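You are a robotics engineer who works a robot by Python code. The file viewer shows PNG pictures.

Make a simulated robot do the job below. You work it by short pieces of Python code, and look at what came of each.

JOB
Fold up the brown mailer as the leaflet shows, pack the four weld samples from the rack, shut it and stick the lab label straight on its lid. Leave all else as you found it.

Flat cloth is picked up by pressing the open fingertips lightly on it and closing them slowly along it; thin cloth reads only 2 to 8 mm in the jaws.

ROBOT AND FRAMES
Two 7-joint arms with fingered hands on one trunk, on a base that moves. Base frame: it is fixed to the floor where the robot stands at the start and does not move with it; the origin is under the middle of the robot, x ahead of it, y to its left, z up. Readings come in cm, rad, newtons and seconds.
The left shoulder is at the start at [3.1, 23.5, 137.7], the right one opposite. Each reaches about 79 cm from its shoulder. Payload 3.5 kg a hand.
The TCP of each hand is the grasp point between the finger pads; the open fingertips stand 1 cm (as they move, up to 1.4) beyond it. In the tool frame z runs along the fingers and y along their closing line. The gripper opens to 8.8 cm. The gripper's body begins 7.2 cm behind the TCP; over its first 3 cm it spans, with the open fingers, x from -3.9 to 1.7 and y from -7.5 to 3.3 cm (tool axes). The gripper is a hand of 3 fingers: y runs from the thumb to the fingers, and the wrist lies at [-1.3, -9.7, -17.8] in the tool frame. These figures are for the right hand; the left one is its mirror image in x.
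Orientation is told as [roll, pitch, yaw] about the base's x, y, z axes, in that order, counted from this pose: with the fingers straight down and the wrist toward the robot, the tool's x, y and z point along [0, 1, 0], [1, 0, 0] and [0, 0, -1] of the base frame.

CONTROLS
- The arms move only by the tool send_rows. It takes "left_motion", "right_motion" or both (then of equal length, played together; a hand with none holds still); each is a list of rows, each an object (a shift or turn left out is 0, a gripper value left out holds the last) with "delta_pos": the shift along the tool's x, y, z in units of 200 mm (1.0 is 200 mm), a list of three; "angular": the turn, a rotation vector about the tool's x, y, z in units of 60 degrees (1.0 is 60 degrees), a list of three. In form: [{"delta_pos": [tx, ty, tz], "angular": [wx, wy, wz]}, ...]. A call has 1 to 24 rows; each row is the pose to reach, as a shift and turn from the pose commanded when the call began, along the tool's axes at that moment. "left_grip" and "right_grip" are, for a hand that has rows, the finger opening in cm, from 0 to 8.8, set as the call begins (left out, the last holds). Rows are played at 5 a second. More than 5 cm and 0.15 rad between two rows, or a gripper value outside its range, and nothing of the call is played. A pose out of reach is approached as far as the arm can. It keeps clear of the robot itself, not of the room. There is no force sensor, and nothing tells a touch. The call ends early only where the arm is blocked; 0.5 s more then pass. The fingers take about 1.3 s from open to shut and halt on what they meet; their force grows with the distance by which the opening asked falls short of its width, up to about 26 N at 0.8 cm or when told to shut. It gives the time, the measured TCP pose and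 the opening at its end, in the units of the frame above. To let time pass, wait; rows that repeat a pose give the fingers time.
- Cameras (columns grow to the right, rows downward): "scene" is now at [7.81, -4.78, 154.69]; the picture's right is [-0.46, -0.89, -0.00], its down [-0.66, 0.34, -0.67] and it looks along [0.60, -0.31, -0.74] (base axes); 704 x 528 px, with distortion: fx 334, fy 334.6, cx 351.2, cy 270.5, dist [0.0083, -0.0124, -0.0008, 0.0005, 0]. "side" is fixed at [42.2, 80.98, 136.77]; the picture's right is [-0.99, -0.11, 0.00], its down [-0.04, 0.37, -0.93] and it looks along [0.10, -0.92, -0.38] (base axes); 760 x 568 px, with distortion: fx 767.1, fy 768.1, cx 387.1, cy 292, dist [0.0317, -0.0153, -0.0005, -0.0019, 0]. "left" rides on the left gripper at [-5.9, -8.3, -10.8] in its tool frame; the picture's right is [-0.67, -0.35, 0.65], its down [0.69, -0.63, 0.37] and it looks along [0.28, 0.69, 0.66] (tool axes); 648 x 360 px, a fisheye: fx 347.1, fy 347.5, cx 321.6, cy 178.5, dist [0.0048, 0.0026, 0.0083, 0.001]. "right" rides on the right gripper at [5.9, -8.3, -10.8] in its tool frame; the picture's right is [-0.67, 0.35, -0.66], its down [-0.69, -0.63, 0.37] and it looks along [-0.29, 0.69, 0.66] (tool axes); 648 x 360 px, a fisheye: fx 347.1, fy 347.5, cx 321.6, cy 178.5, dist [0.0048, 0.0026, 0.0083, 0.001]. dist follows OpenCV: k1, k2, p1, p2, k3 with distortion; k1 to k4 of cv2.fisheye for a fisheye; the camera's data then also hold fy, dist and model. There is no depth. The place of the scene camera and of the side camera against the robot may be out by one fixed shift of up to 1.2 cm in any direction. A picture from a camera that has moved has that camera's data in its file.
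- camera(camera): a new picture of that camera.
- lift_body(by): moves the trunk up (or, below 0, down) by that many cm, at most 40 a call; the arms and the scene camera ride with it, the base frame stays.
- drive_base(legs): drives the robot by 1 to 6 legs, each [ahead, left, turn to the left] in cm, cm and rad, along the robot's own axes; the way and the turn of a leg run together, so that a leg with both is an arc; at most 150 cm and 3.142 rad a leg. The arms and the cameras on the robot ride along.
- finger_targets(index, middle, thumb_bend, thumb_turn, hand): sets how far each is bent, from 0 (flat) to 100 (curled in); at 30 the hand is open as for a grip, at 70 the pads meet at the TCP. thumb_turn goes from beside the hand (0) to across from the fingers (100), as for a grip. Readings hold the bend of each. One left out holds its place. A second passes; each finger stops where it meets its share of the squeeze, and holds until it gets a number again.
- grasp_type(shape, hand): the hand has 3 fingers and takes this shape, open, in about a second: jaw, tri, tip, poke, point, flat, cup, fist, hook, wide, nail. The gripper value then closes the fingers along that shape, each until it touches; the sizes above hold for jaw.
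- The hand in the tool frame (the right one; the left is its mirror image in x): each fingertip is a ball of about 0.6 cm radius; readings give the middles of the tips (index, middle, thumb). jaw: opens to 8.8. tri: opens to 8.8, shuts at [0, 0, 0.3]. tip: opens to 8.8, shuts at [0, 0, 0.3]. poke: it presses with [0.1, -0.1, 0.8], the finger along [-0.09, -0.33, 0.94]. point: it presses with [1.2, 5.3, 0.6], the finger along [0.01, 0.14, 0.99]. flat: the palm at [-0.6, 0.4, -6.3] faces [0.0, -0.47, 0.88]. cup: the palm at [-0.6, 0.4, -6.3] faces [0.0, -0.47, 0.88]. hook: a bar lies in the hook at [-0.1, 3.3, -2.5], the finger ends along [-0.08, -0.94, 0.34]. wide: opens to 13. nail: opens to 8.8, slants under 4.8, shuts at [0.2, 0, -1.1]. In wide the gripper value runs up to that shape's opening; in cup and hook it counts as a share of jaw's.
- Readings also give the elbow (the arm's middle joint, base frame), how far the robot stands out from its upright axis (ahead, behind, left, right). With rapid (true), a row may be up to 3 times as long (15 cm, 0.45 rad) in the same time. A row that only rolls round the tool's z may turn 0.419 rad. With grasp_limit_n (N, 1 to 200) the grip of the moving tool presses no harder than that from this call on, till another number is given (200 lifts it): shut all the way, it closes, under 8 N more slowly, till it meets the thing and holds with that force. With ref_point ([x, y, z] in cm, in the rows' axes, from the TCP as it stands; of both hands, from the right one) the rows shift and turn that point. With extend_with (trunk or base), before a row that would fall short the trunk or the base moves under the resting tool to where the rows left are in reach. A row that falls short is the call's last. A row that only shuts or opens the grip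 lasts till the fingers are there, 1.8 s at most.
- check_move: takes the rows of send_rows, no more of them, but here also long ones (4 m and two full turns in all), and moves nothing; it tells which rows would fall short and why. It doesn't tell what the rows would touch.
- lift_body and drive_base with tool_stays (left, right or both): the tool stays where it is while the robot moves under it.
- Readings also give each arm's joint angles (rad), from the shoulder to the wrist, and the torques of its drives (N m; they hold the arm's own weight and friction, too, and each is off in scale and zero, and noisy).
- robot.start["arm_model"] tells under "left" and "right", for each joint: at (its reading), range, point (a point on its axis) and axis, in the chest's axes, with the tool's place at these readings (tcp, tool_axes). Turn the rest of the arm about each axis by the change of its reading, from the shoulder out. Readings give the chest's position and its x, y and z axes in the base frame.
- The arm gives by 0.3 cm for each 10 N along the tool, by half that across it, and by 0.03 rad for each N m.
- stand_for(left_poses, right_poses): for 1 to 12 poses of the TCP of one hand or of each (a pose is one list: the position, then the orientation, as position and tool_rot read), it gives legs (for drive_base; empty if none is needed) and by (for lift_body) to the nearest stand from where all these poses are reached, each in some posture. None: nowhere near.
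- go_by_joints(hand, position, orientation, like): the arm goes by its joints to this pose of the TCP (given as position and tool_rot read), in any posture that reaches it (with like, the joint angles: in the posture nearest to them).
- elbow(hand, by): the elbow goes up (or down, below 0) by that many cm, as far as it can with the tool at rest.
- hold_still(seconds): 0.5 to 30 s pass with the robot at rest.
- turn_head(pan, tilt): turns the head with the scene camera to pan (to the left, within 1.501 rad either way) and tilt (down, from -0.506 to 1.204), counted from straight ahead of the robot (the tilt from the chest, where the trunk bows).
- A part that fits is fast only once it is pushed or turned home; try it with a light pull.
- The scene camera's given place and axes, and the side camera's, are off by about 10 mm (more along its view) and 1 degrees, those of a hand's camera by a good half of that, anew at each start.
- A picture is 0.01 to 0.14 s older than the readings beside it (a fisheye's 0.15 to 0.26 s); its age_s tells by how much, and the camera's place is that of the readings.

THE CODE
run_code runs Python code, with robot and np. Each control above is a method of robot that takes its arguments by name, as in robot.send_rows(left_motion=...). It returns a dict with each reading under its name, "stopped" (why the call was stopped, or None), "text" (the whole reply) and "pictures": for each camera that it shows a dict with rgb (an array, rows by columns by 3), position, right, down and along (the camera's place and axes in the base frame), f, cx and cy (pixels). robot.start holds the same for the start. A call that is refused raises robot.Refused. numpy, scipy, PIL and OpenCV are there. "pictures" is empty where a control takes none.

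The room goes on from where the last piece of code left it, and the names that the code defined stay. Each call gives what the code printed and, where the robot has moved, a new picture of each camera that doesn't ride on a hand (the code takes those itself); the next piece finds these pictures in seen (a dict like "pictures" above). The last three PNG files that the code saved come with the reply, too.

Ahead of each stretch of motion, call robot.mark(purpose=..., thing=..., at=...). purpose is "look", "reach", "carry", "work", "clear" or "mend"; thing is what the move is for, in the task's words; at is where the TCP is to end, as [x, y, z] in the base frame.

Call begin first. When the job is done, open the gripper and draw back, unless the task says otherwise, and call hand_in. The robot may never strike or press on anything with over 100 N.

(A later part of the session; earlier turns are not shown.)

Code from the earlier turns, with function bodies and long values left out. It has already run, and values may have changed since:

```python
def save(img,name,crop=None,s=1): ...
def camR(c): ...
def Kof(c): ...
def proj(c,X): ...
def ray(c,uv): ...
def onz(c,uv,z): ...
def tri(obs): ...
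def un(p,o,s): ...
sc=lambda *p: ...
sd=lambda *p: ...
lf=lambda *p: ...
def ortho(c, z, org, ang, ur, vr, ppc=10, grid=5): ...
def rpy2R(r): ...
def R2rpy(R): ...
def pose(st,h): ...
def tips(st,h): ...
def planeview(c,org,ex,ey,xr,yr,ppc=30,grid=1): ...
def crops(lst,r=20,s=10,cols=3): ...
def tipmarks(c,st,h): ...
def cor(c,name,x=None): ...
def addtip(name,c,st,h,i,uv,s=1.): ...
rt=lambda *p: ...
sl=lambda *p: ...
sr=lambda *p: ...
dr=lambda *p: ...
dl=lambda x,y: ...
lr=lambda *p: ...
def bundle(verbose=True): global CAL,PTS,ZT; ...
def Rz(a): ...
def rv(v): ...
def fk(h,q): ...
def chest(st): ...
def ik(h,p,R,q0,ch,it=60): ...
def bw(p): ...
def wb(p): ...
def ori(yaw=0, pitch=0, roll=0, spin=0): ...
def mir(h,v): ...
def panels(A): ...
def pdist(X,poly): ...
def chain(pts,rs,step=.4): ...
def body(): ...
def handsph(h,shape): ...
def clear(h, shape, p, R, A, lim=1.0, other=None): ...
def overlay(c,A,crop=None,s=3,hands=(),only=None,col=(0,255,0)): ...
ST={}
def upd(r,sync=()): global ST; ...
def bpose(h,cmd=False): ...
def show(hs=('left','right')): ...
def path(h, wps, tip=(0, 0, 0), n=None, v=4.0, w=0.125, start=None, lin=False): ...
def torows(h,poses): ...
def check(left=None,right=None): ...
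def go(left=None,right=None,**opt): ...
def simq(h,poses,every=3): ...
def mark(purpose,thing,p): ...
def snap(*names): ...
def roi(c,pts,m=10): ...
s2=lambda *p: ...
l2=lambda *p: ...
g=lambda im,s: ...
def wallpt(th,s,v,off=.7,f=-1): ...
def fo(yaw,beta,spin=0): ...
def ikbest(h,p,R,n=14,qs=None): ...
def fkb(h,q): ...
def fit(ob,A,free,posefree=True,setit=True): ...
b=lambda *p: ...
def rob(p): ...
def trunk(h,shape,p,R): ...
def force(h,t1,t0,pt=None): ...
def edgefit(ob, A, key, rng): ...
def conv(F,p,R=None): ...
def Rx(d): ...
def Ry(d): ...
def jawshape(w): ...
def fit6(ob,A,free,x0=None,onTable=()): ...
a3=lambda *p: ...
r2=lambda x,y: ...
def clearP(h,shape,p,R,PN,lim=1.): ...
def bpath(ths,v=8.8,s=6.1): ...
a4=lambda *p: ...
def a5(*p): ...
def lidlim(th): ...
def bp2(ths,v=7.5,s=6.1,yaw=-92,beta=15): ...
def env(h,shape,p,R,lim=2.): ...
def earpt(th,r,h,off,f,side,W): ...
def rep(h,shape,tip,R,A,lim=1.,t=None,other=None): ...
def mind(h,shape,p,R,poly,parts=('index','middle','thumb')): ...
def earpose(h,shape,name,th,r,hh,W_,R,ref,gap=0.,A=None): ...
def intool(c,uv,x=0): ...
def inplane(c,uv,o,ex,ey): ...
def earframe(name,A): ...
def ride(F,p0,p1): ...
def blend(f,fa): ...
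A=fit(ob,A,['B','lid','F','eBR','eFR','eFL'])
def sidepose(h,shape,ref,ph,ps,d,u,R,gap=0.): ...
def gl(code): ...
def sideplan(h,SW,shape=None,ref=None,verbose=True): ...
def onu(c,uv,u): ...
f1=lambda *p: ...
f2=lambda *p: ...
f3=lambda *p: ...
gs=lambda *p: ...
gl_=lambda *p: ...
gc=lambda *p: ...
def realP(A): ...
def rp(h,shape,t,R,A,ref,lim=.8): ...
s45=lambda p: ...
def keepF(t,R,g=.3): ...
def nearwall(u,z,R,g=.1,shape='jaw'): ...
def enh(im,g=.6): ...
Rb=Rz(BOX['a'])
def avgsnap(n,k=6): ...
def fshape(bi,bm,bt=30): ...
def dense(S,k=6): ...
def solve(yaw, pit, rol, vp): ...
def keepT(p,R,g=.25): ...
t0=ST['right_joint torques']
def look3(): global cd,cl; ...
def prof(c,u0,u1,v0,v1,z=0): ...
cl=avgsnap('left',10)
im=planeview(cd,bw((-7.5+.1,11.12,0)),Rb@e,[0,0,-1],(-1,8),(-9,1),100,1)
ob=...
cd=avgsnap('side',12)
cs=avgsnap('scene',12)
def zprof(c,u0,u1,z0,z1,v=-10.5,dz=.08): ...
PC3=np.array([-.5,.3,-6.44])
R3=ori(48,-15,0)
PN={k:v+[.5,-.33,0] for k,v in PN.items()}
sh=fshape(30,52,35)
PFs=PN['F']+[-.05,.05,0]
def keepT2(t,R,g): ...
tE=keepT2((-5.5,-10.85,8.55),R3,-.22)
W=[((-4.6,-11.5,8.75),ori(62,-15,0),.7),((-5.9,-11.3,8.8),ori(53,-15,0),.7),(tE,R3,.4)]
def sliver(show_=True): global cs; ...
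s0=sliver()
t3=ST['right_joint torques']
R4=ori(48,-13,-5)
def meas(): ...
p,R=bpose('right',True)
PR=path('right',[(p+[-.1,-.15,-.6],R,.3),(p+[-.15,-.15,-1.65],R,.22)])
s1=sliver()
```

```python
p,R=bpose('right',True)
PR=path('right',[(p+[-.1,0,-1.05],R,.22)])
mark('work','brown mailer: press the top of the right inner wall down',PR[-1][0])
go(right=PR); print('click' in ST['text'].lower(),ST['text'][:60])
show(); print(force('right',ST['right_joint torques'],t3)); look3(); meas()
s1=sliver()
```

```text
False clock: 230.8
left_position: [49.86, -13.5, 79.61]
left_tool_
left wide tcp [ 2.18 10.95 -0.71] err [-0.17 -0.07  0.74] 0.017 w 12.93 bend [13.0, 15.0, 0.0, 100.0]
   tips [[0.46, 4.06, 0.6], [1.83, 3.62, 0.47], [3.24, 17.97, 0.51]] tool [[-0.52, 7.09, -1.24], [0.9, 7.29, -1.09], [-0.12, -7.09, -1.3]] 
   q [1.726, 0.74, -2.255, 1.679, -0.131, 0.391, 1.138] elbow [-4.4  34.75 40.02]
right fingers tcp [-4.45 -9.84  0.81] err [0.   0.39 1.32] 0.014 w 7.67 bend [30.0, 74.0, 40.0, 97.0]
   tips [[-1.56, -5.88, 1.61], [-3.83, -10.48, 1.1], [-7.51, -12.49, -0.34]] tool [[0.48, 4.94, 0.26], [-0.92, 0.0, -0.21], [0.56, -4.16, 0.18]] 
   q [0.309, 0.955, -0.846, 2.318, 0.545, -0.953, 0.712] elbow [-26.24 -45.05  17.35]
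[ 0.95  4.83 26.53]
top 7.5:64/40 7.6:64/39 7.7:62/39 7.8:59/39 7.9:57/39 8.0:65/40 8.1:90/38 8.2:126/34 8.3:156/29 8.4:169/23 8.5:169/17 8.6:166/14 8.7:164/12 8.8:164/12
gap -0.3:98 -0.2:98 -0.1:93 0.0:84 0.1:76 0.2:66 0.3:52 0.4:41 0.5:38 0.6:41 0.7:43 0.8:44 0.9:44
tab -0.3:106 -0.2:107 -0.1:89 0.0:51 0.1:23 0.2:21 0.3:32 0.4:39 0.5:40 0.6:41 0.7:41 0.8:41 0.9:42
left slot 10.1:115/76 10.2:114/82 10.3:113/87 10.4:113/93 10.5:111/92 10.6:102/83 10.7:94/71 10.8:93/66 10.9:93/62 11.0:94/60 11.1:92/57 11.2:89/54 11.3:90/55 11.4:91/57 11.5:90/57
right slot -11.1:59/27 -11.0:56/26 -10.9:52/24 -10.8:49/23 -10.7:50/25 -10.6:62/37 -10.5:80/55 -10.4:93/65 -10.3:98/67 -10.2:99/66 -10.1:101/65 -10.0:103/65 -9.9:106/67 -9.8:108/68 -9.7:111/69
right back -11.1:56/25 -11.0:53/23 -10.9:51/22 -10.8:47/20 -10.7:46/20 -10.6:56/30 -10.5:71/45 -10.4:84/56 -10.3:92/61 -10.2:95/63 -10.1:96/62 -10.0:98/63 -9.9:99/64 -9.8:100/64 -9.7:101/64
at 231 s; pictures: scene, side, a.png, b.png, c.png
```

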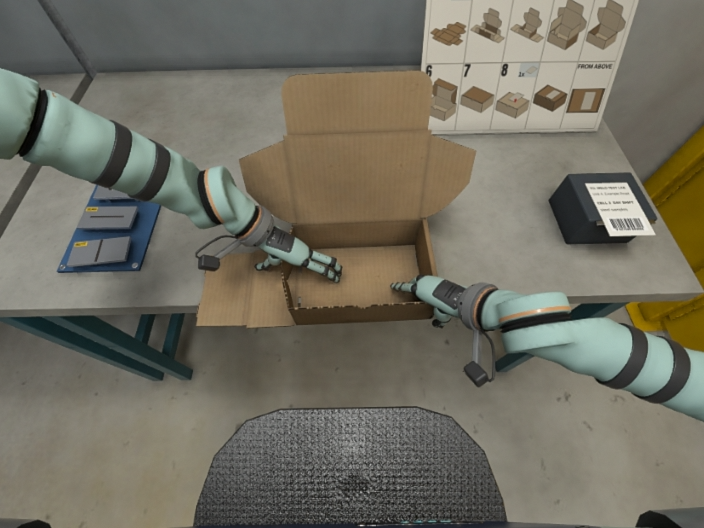

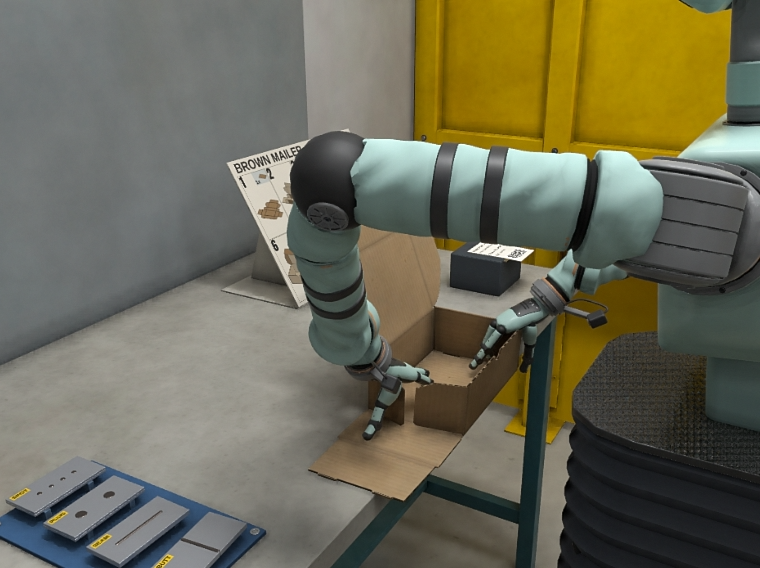

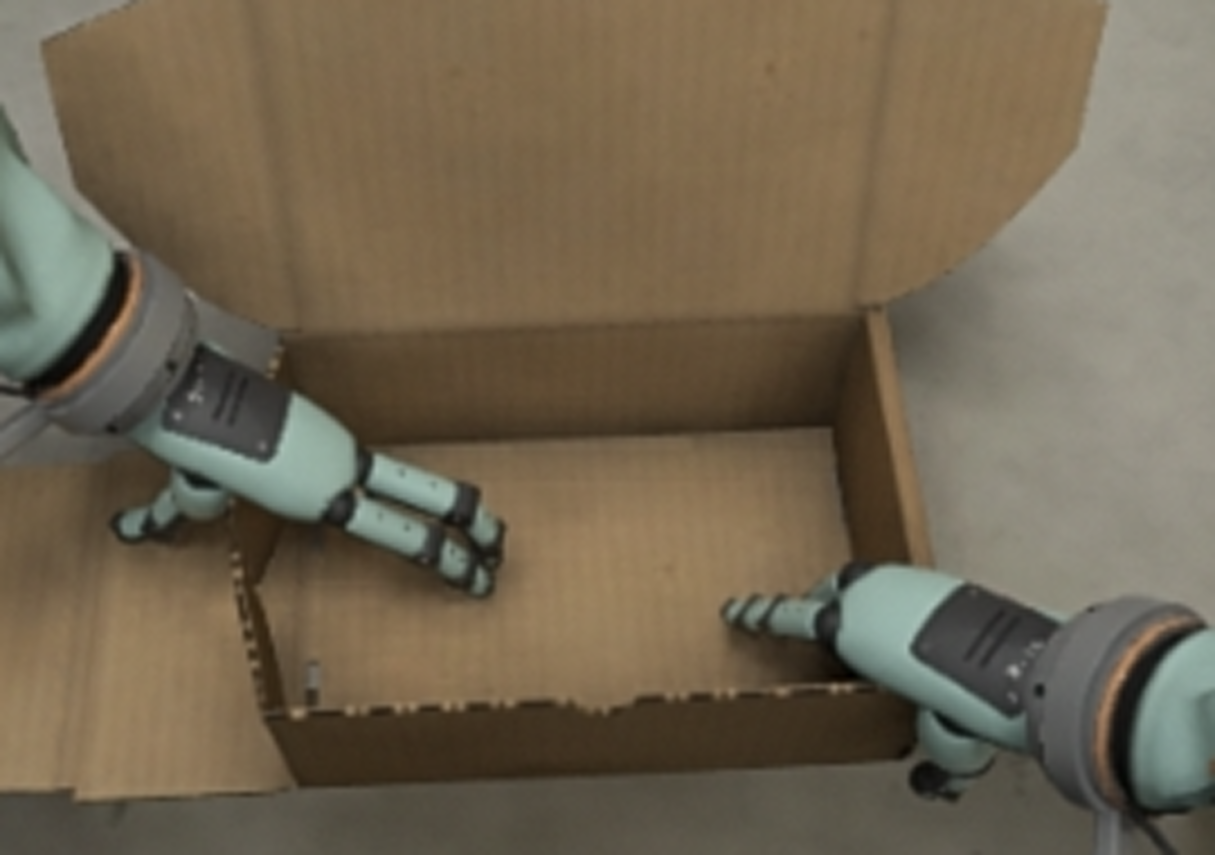

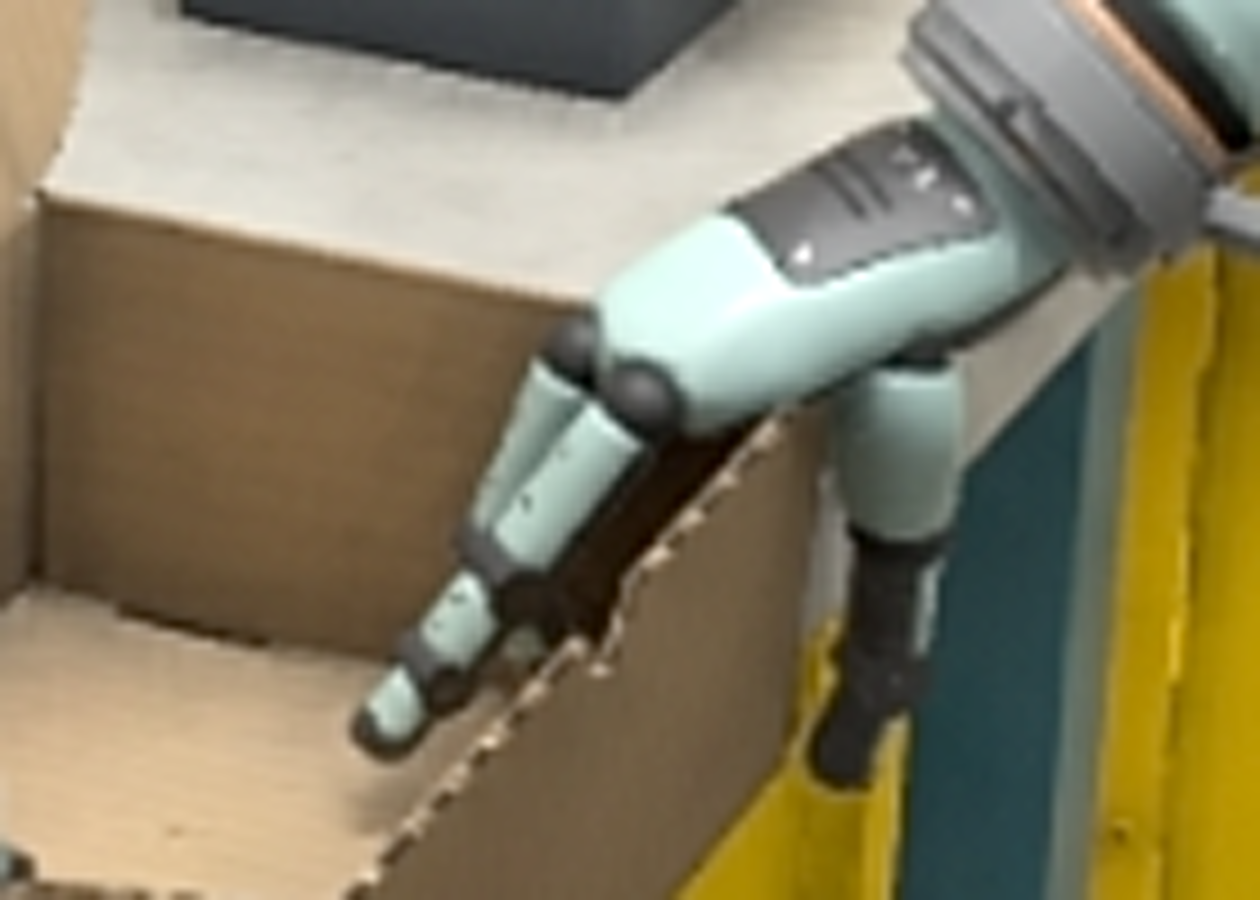

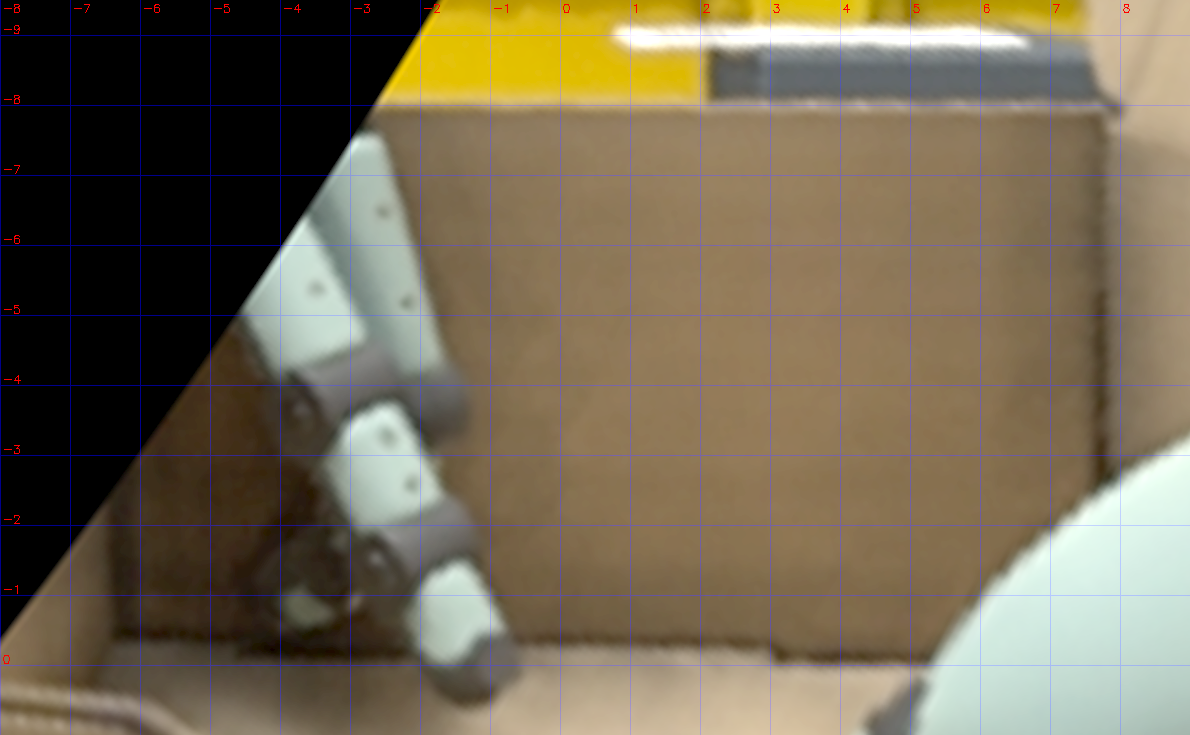

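```python
LT=np.array([.2,7.15,-.6])
pl,Rl=bpose('left',True); print(pl.round(2),(Rl-ori(-100,0,0)).round(2).max())
p,R=bpose('right',True)
PR=path('right',[(p+[.1,0,1.8],R,.45)],n=4); PR=PR+[PR[-1]]*3
PL=path('left',[(pl+Rl@LT,ori(-100,3.5,0),.2)],tip=LT,n=5); PL=[(pl,Rl)]*2+PL
c0=avgsnap('left',4); s0=avgsnap('scene',6)
mark('mend','brown mailer: let the back wall stand upright',PL[-1][0])
go(left=PL,right=PR)
show(); look3(); meas(); s1=avgsnap('scene',6)
save(np.hstack([s0['rgb'][205:235,405:440],s1['rgb'][205:235,405:440]]),'b.png',None,18)
```

```text
[ 2.35 11.01 -1.45] 0.0
left wide tcp [ 2.17 10.87 -0.47] err [-0.18 -0.17  0.54] 0.028 w 12.97 bend [13.0, 15.0, 0.0, 100.0]
   tips [[0.45, 3.93, 0.53], [1.81, 3.59, 0.48], [3.07, 17.81, 1.12]] tool [[-0.52, 7.09, -1.24], [0.88, 7.2, -1.19], [-0.27, -7.05, -1.35]] 
   q [1.777, 0.716, -2.297, 1.703, -0.12, 0.36, 1.185] elbow [-4.03 33.8  41.5 ]
right fingers tcp [ -4.26 -10.04   1.33] err [0.1  0.19 0.04] 0.003 w 7.67 bend [30.0, 73.0, 40.0, 97.0]
   tips [[-1.34, -6.1, 2.14], [-3.59, -10.51, 1.56], [-7.25, -12.83, 0.12]] tool [[0.48, 4.94, 0.26], [-0.83, 0.15, -0.13], [0.39, -4.24, 0.24]] 
   q [0.311, 0.969, -0.836, 2.337, 0.562, -0.96, 0.721] elbow [-26.65 -45.32  17.84]
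top 7.5:64/41 7.6:65/40 7.7:65/40 7.8:63/40 7.9:59/40 8.0:59/40 8.1:77/39 8.2:112/36 8.3:148/30 8.4:167/24 8.5:169/19 8.6:166/15 8.7:164/13 8.8:164/12
gap -0.3:90 -0.2:91 -0.1:90 0.0:85 0.1:77 0.2:68 0.3:57 0.4:47 0.5:41 0.6:40 0.7:42 0.8:44 0.9:44
tab -0.3:109 -0.2:113 -0.1:103 0.0:67 0.1:28 0.2:16 0.3:25 0.4:35 0.5:39 0.6:40 0.7:40 0.8:41 0.9:41
at 233 s; pictures: scene, side, a.png, c.png, b.png
```

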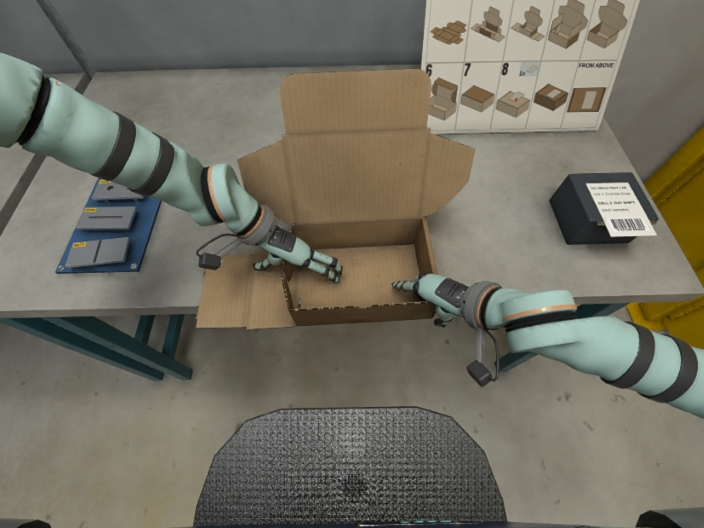

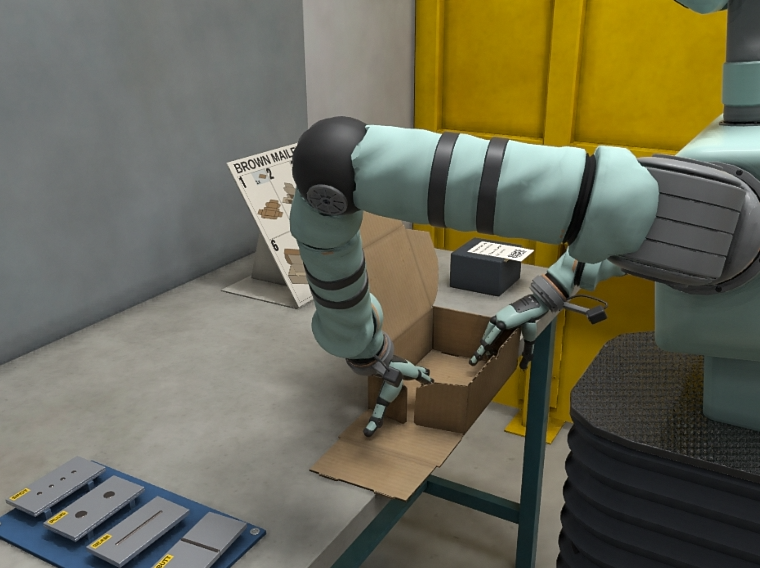

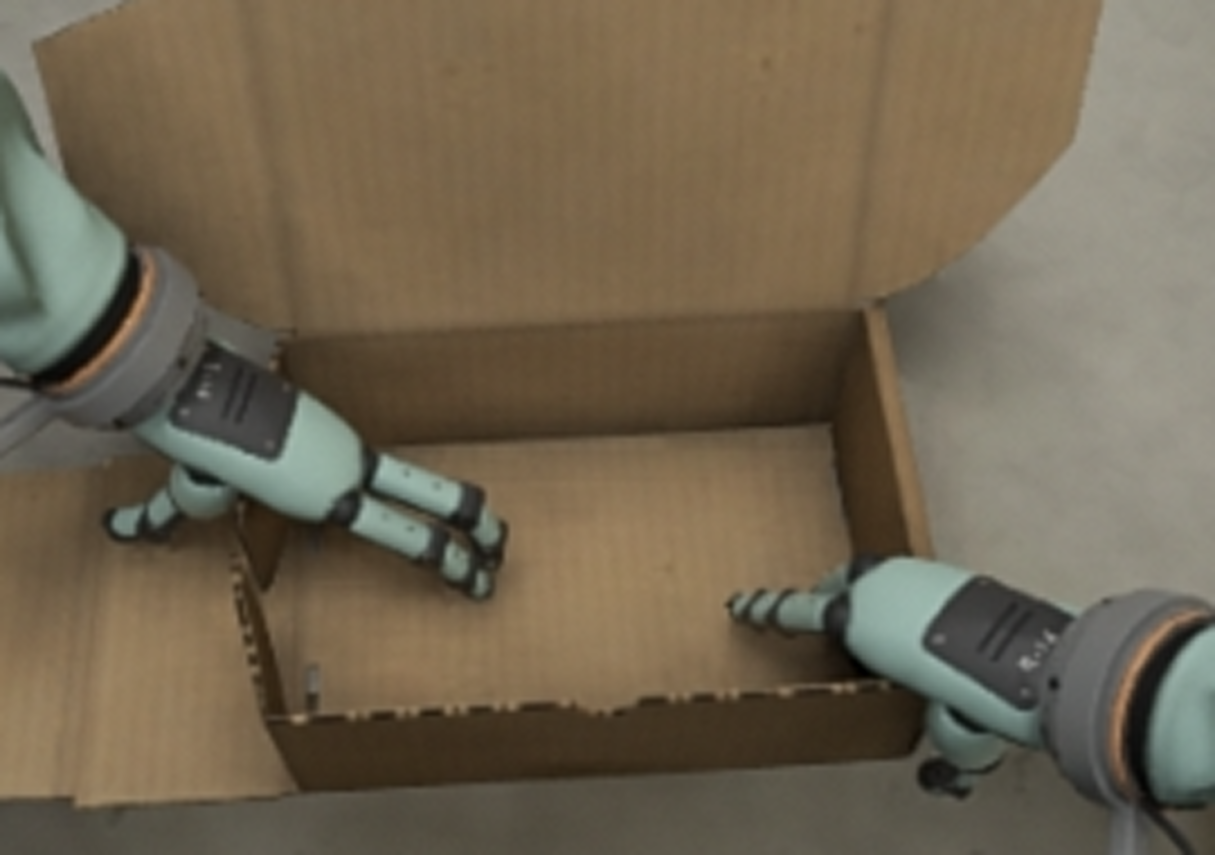

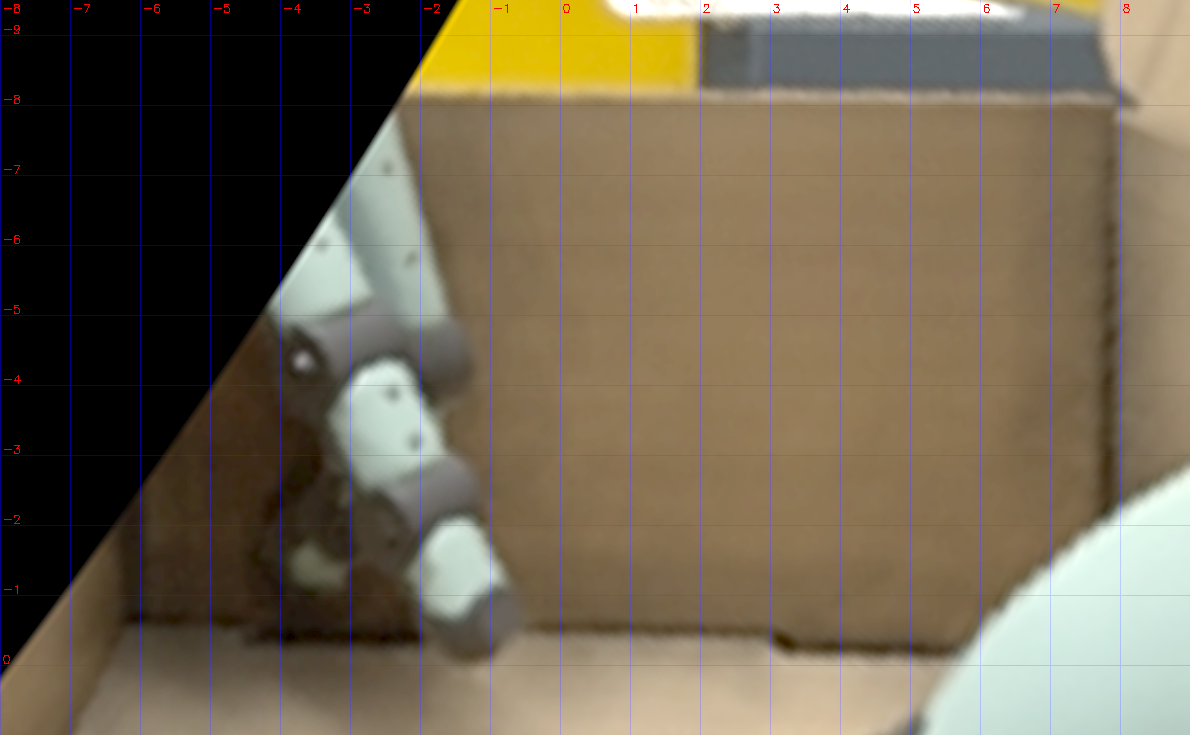

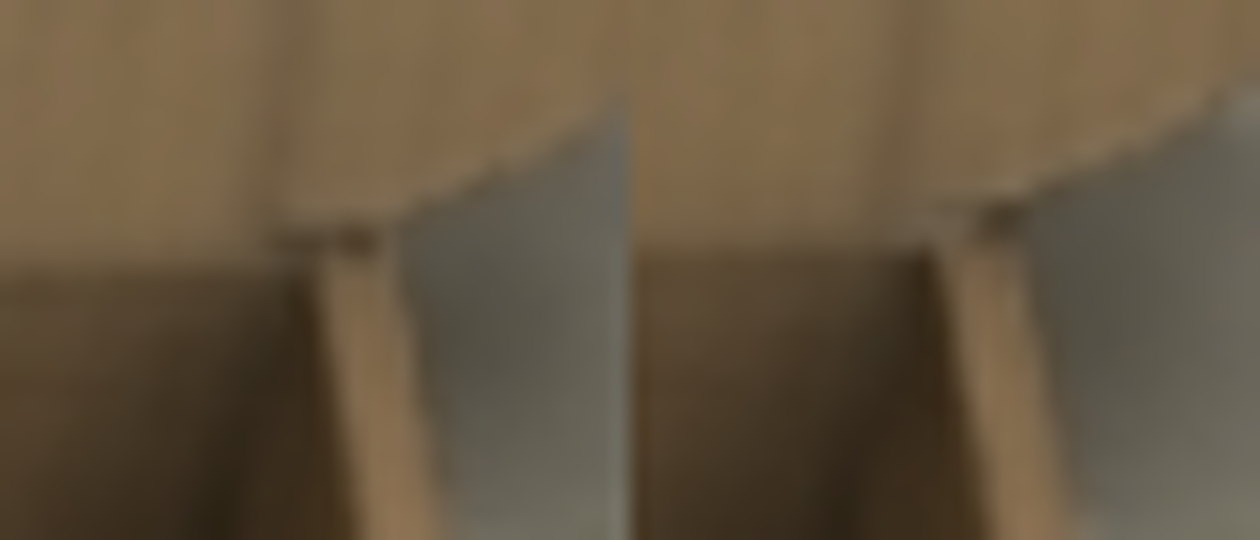

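```python
cd=avgsnap('side',10); cs=avgsnap('scene',10); c=cs
ob=[(c,'F',2,s45((267,720))),(c,'F',1,s45((300,791))),(c,'F',0,s45((910,757))),(c,'lid',0,s45((861,304))),(c,'dL',5,s45((33,45))),(c,'base',3,s45((832,424))+[1.5,0])]
A2=fit(ob[:5],A,['F','lid','B'],setit=False)
im=planeview(cd,bw((0,11.1,0)),Rb@[-1,0,0],[0,0,-1],(-9,9),(-9,1.5),70,1)
save(enh(im,.8),'a.png')
cl=avgsnap('left',6); save(enh(cl['rgb'],.8),'b.png',None,2)
```

```text
Traceback (most recent call last):
  File "code163", line 2, in <module>
    ob=[(c,'F',2,s45((267,720))),(c,'F',1,s45((300,791))),(c,'F',0,s45((910,757))),(c,'lid',0,s45((861,304))),(c,'dL',5,s45((33,45))),(c,'base',3,s45((832,424))+[1.5,0])]
                                                                                                                                                  ~~~~~~~~~~~~~~^~~~~~~~
TypeError: can only concatenate tuple (not "list") to tuple
at 233 s; pictures: none, as the robot has not moved
```

```python
ob=[(c,'F',2,s45((267,720))),(c,'F',1,s45((300,791))),(c,'F',0,s45((910,757))),(c,'lid',0,s45((861,304))),(c,'dL',5,s45((33,45)))]
A2=fit(ob,A,['F','lid','B'],setit=False)
im=planeview(cd,bw((0,11.1,0)),Rb@[-1,0,0],[0,0,-1],(-9,9),(-9,1.5),70,1)
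save(enh(im,.8),'a.png')
cl=avgsnap('left',6); save(enh(cl['rgb'],.8),'b.png',None,2)
```

```text
shift [ 0.73 -0.25  0.  ] turn 2.38 {'F': 86.9, 'lid': -17.4, 'B': 89.9} res [0.3 0.9 2.5 1.5 0.9]
at 233 s; pictures: a.png, b.png
```

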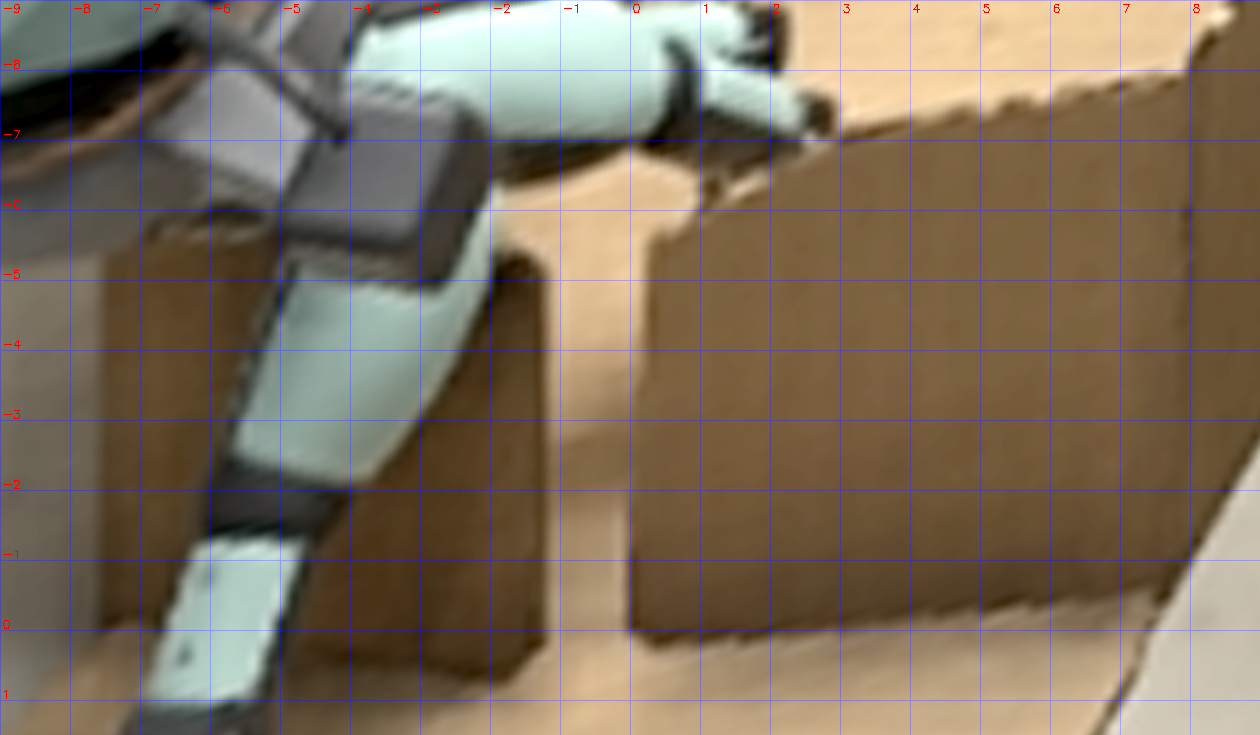

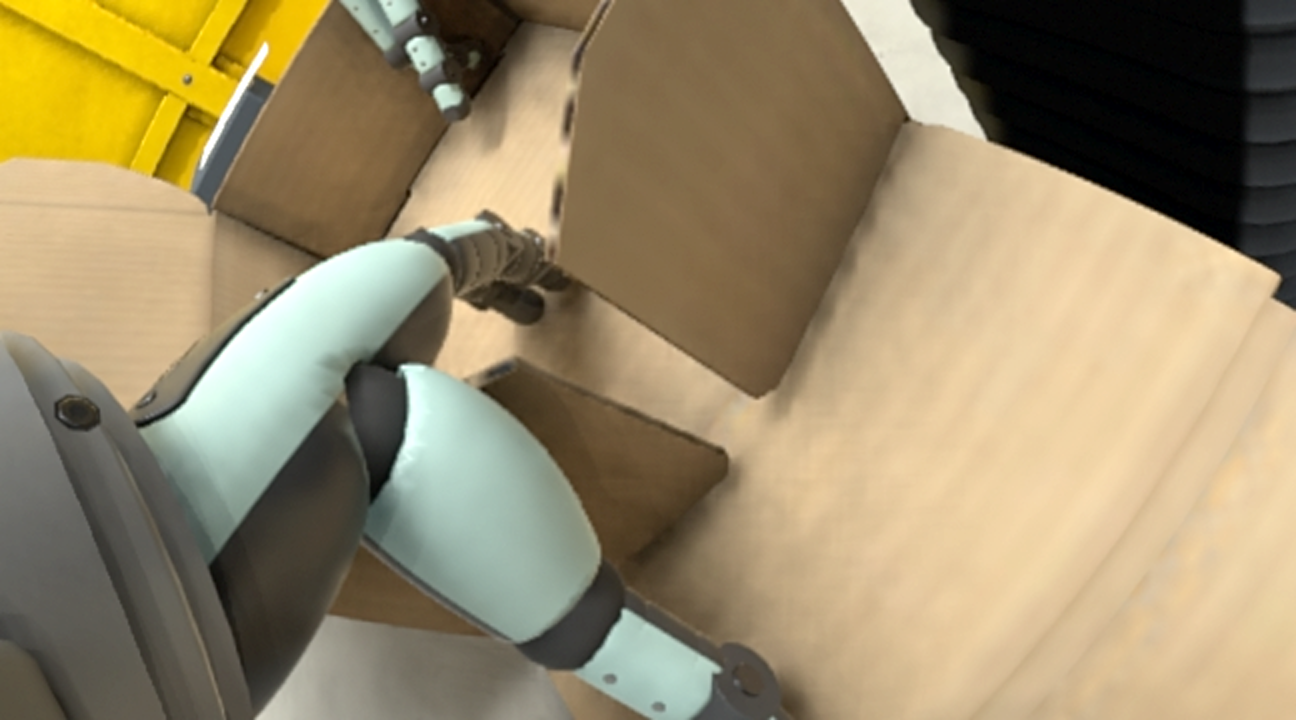

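```python
p,R=bpose('right',True)
PR=path('right',[(p+[0,-.1,-1.7],R,.25)])
mark('work','brown mailer: press the top of the right inner wall down',PR[-1][0])
go(right=PR); print('click' in ST['text'].lower(),ST['text'][:60])
show(); print(force('right',ST['right_joint torques'],t3)); look3(); meas()
s1=sliver()
```

```text
False clock: 234.5
left_position: [49.87, -13.63, 79.89]
left_tool
left wide tcp [ 2.24 10.83 -0.43] err [-0.11 -0.21  0.58] 0.033 w 12.97 bend [13.0, 15.0, 0.0, 100.0]
   tips [[0.51, 3.9, 0.6], [2.05, 3.68, 0.52], [3.37, 17.81, 1.04]] tool [[-0.52, 7.09, -1.24], [1.03, 7.05, -1.15], [-0.06, -7.11, -1.26]] 
   q [1.773, 0.712, -2.293, 1.696, -0.122, 0.365, 1.182] elbow [-3.83 33.67 41.16]
right fingers tcp [-4.35 -9.84  0.63] err [0.01 0.49 1.04] 0.014 w 7.67 bend [30.0, 74.0, 40.0, 97.0]
   tips [[-1.44, -5.88, 1.4], [-3.7, -10.56, 0.94], [-7.39, -12.65, -0.52]] tool [[0.48, 4.94, 0.26], [-0.99, -0.04, -0.23], [0.43, -4.27, 0.2]] 
   q [0.309, 0.956, -0.845, 2.318, 0.552, -0.956, 0.709] elbow [-26.74 -44.97  17.57]
[ 2.48  4.94 19.31]
top 7.5:65/40 7.6:63/40 7.7:61/40 7.8:58/42 7.9:66/44 8.0:90/46 8.1:117/45 8.2:137/42 8.3:151/35 8.4:163/27 8.5:168/20 8.6:166/15 8.7:165/13 8.8:164/12
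gap -0.3:98 -0.2:98 -0.1:97 0.0:95 0.1:89 0.2:78 0.3:60 0.4:42 0.5:37 0.6:41 0.7:43 0.8:44 0.9:44
tab -0.3:108 -0.2:111 -0.1:103 0.0:70 0.1:36 0.2:25 0.3:31 0.4:36 0.5:40 0.6:42 0.7:42 0.8:41 0.9:41
left slot 10.1:111/81 10.2:111/87 10.3:110/91 10.4:109/90 10.5:104/84 10.6:99/75 10.7:97/68 10.8:96/63 10.9:94/59 11.0:93/56 11.1:92/55 11.2:93/57 11.3:95/60 11.4:93/58 11.5:84/50
right slot -11.1:57/26 -11.0:54/24 -10.9:51/23 -10.8:49/23 -10.7:55/29 -10.6:70/44 -10.5:88/60 -10.4:97/66 -10.3:99/66 -10.2:101/65 -10.1:102/65 -10.0:105/66 -9.9:107/67 -9.8:109/69 -9.7:112/70
right back -11.1:55/25 -11.0:52/23 -10.9:48/22 -10.8:44/20 -10.7:44/20 -10.6:53/29 -10.5:67/42 -10.4:82/56 -10.3:93/64 -10.2:95/64 -10.1:96/63 -10.0:97/63 -9.9:99/63 -9.8:100/63 -9.7:101/64
at 235 s; pictures: scene, side, a.png, b.png, c.png
```

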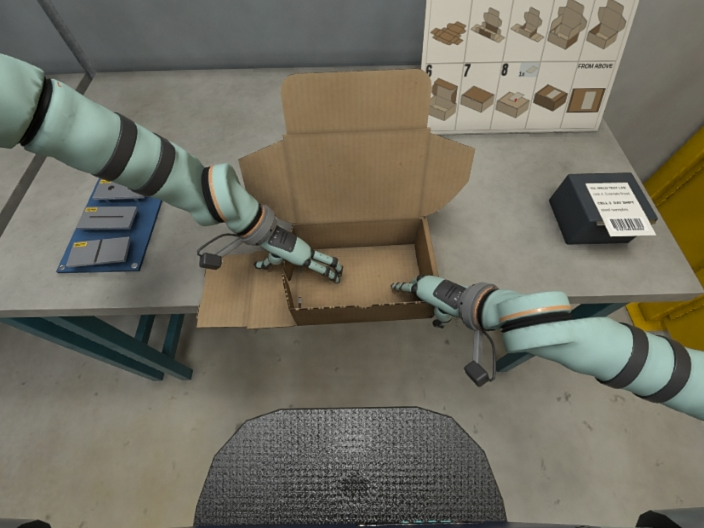

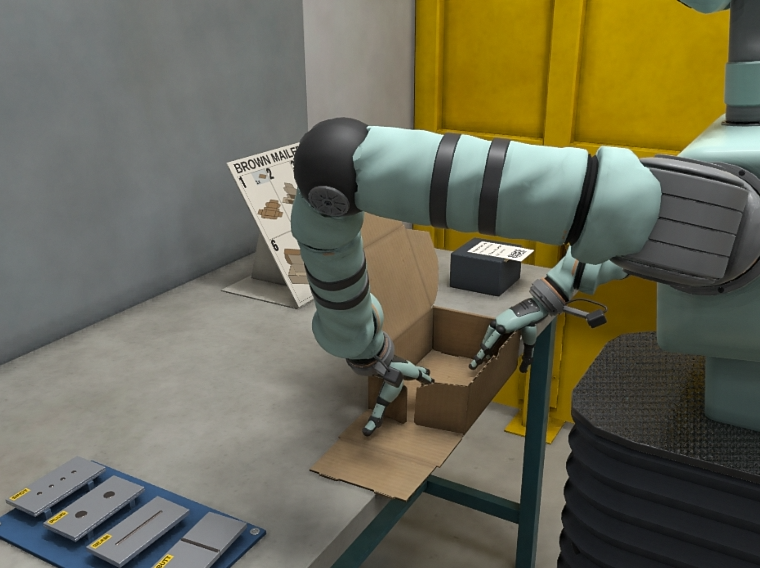

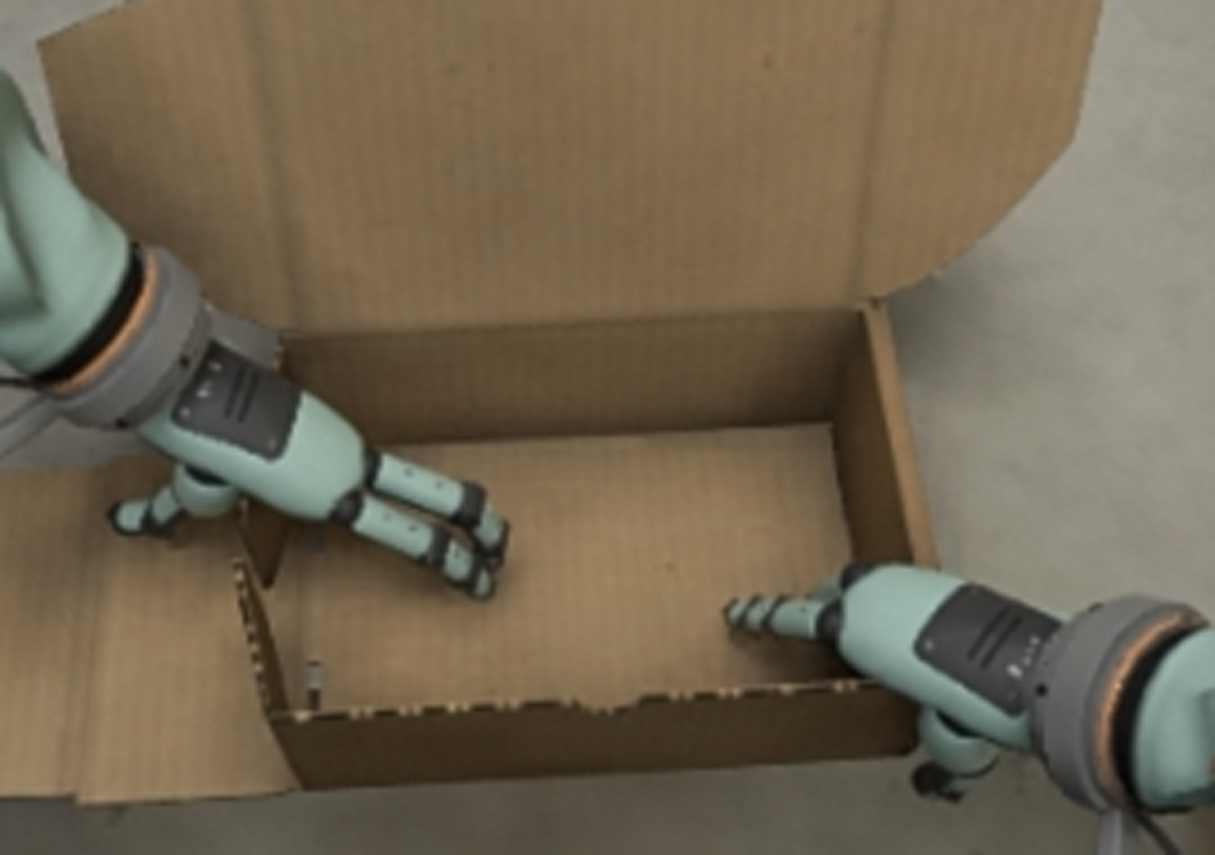

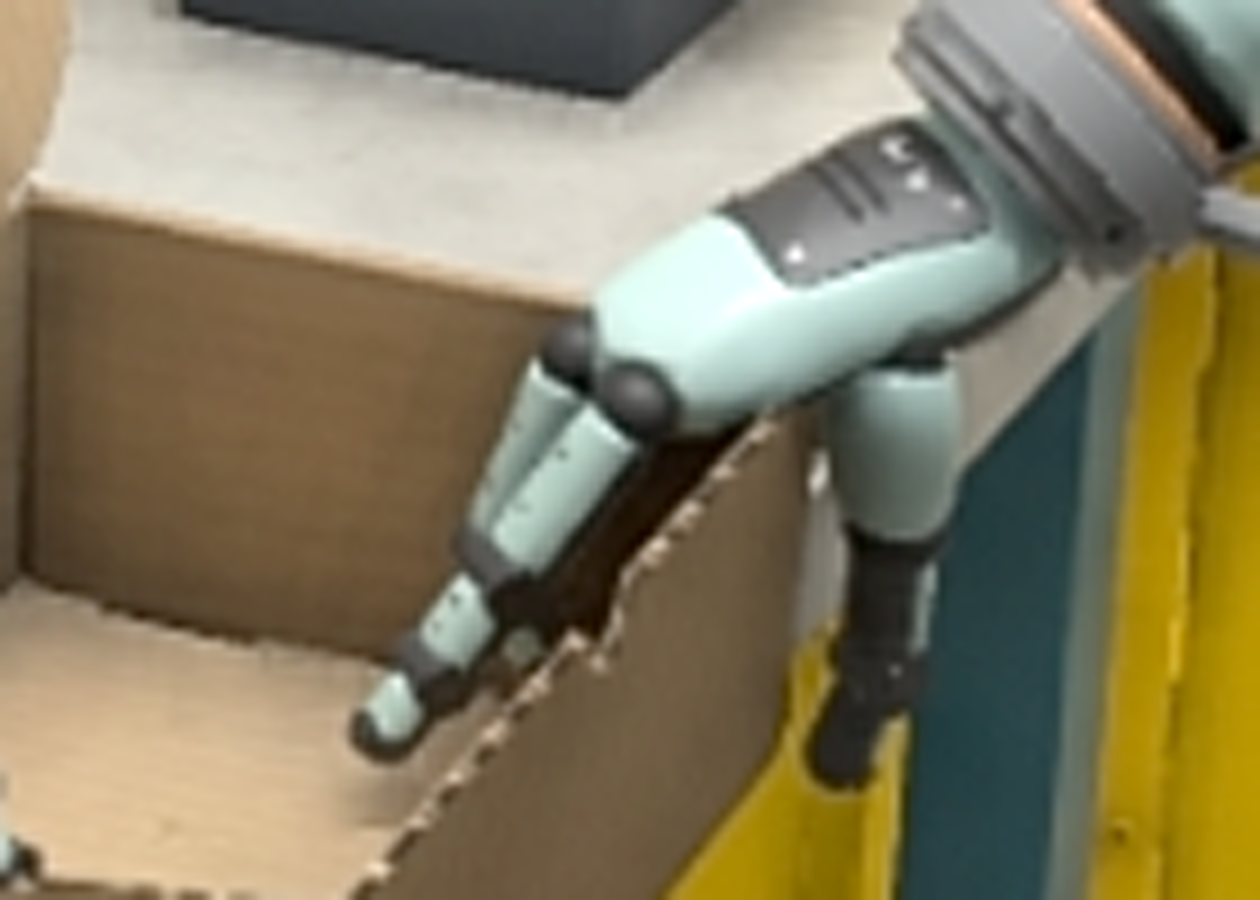

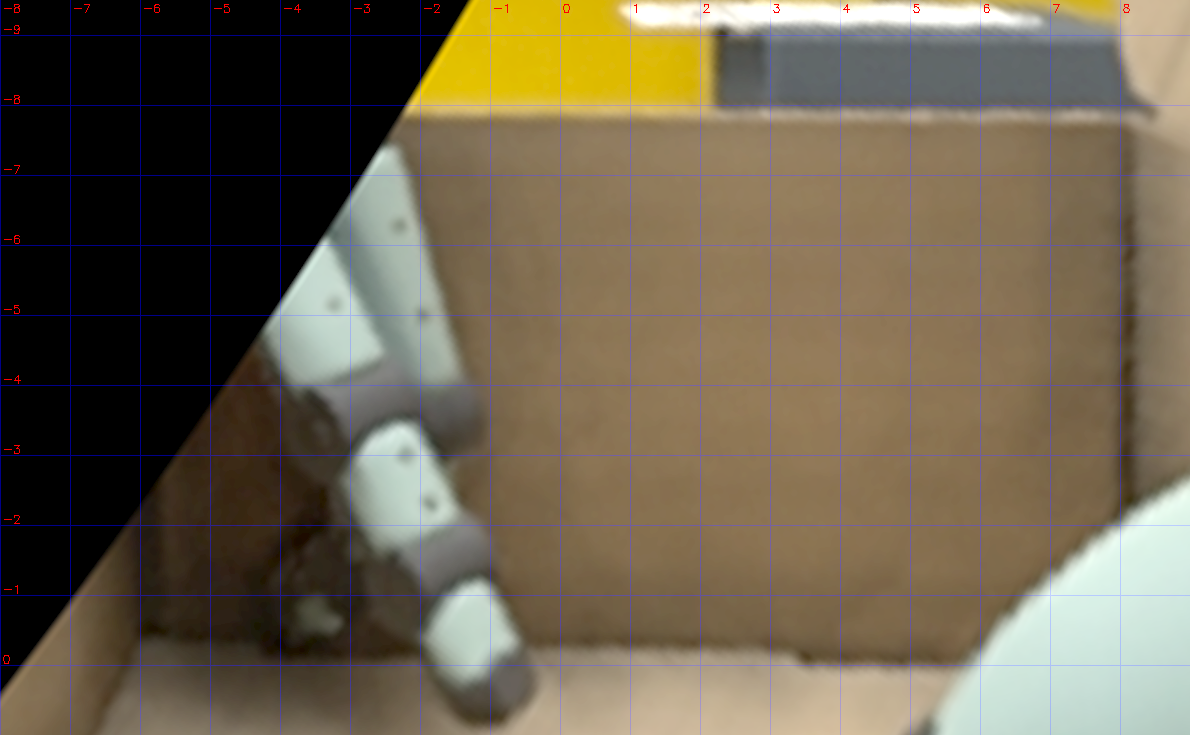

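```python
p,R=bpose('right',True)
PR=path('right',[(p+[0,0,-.5],R,.25)])
mark('work','brown mailer: press the top of the right inner wall down',PR[-1][0])
go(right=PR); print('click' in ST['text'].lower()); cd=avgsnap('side',4); meas(); print(force('right',ST['right_joint torques'],t3))
r=robot.finger_targets(middle=66,hand='right'); upd(r)
p,R=bpose('right',True)
PR=path('right',[(p+[0,.15,2.3],R,.5)])
mark('work','brown mailer: check that the right tabs hold',PR[-1][0])
go(right=PR)
show(); look3(); meas()
```

```text
False
top 7.5:62/40 7.6:59/40 7.7:59/43 7.8:72/46 7.9:98/50 8.0:123/52 8.1:133/53 8.2:132/49 8.3:138/41 8.4:154/32 8.5:166/23 8.6:167/17 8.7:165/14 8.8:164/12
gap -0.3:105 -0.2:107 -0.1:110 0.0:109 0.1:92 0.2:60 0.3:35 0.4:31 0.5:37 0.6:41 0.7:43 0.8:43 0.9:42
tab -0.3:110 -0.2:114 -0.1:113 0.0:90 0.1:52 0.2:29 0.3:29 0.4:35 0.5:39 0.6:41 0.7:41 0.8:41 0.9:41
[ 0.75  3.32 28.44]
left wide tcp [ 2.41 10.81 -0.36] err [ 0.07 -0.23  0.65] 0.031 w 12.97 bend [13.0, 16.0, 0.0, 100.0]
   tips [[0.69, 3.87, 0.66], [2.1, 3.8, 0.45], [3.53, 17.79, 1.12]] tool [[-0.52, 7.09, -1.24], [0.88, 6.93, -1.02], [-0.06, -7.11, -1.26]] 
   q [1.778, 0.716, -2.295, 1.705, -0.12, 0.361, 1.183] elbow [-4.01 33.8  41.27]
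right fingers tcp [ -4.23 -10.07   1.52] err [0.13 0.11 0.13] 0.002 w 7.67 bend [30.0, 67.0, 40.0, 97.0]
   tips [[-1.31, -6.13, 2.34], [-2.88, -9.95, 1.56], [-7.26, -12.74, 0.36]] tool [[0.48, 4.94, 0.26], [-0.9, 0.97, 0.26], [0.5, -4.17, 0.18]] 
   q [0.319, 0.976, -0.843, 2.344, 0.557, -0.967, 0.737] elbow [-26.33 -45.51  18.14]
top 7.5:62/40 7.6:59/41 7.7:62/43 7.8:79/47 7.9:108/51 8.0:129/52 8.1:134/50 8.2:135/45 8.3:146/36 8.4:162/27 8.5:167/20 8.6:165/15 8.7:164/13 8.8:164/12
gap -0.3:94 -0.2:97 -0.1:100 0.0:91 0.1:63 0.2:37 0.3:32 0.4:37 0.5:41 0.6:43 0.7:43 0.8:43 0.9:42
tab -0.3:107 -0.2:109 -0.1:99 0.0:68 0.1:39 0.2:31 0.3:37 0.4:42 0.5:44 0.6:43 0.7:43 0.8:43 0.9:44
at 238 s; pictures: scene, side, a.png, b.png, c.png
```

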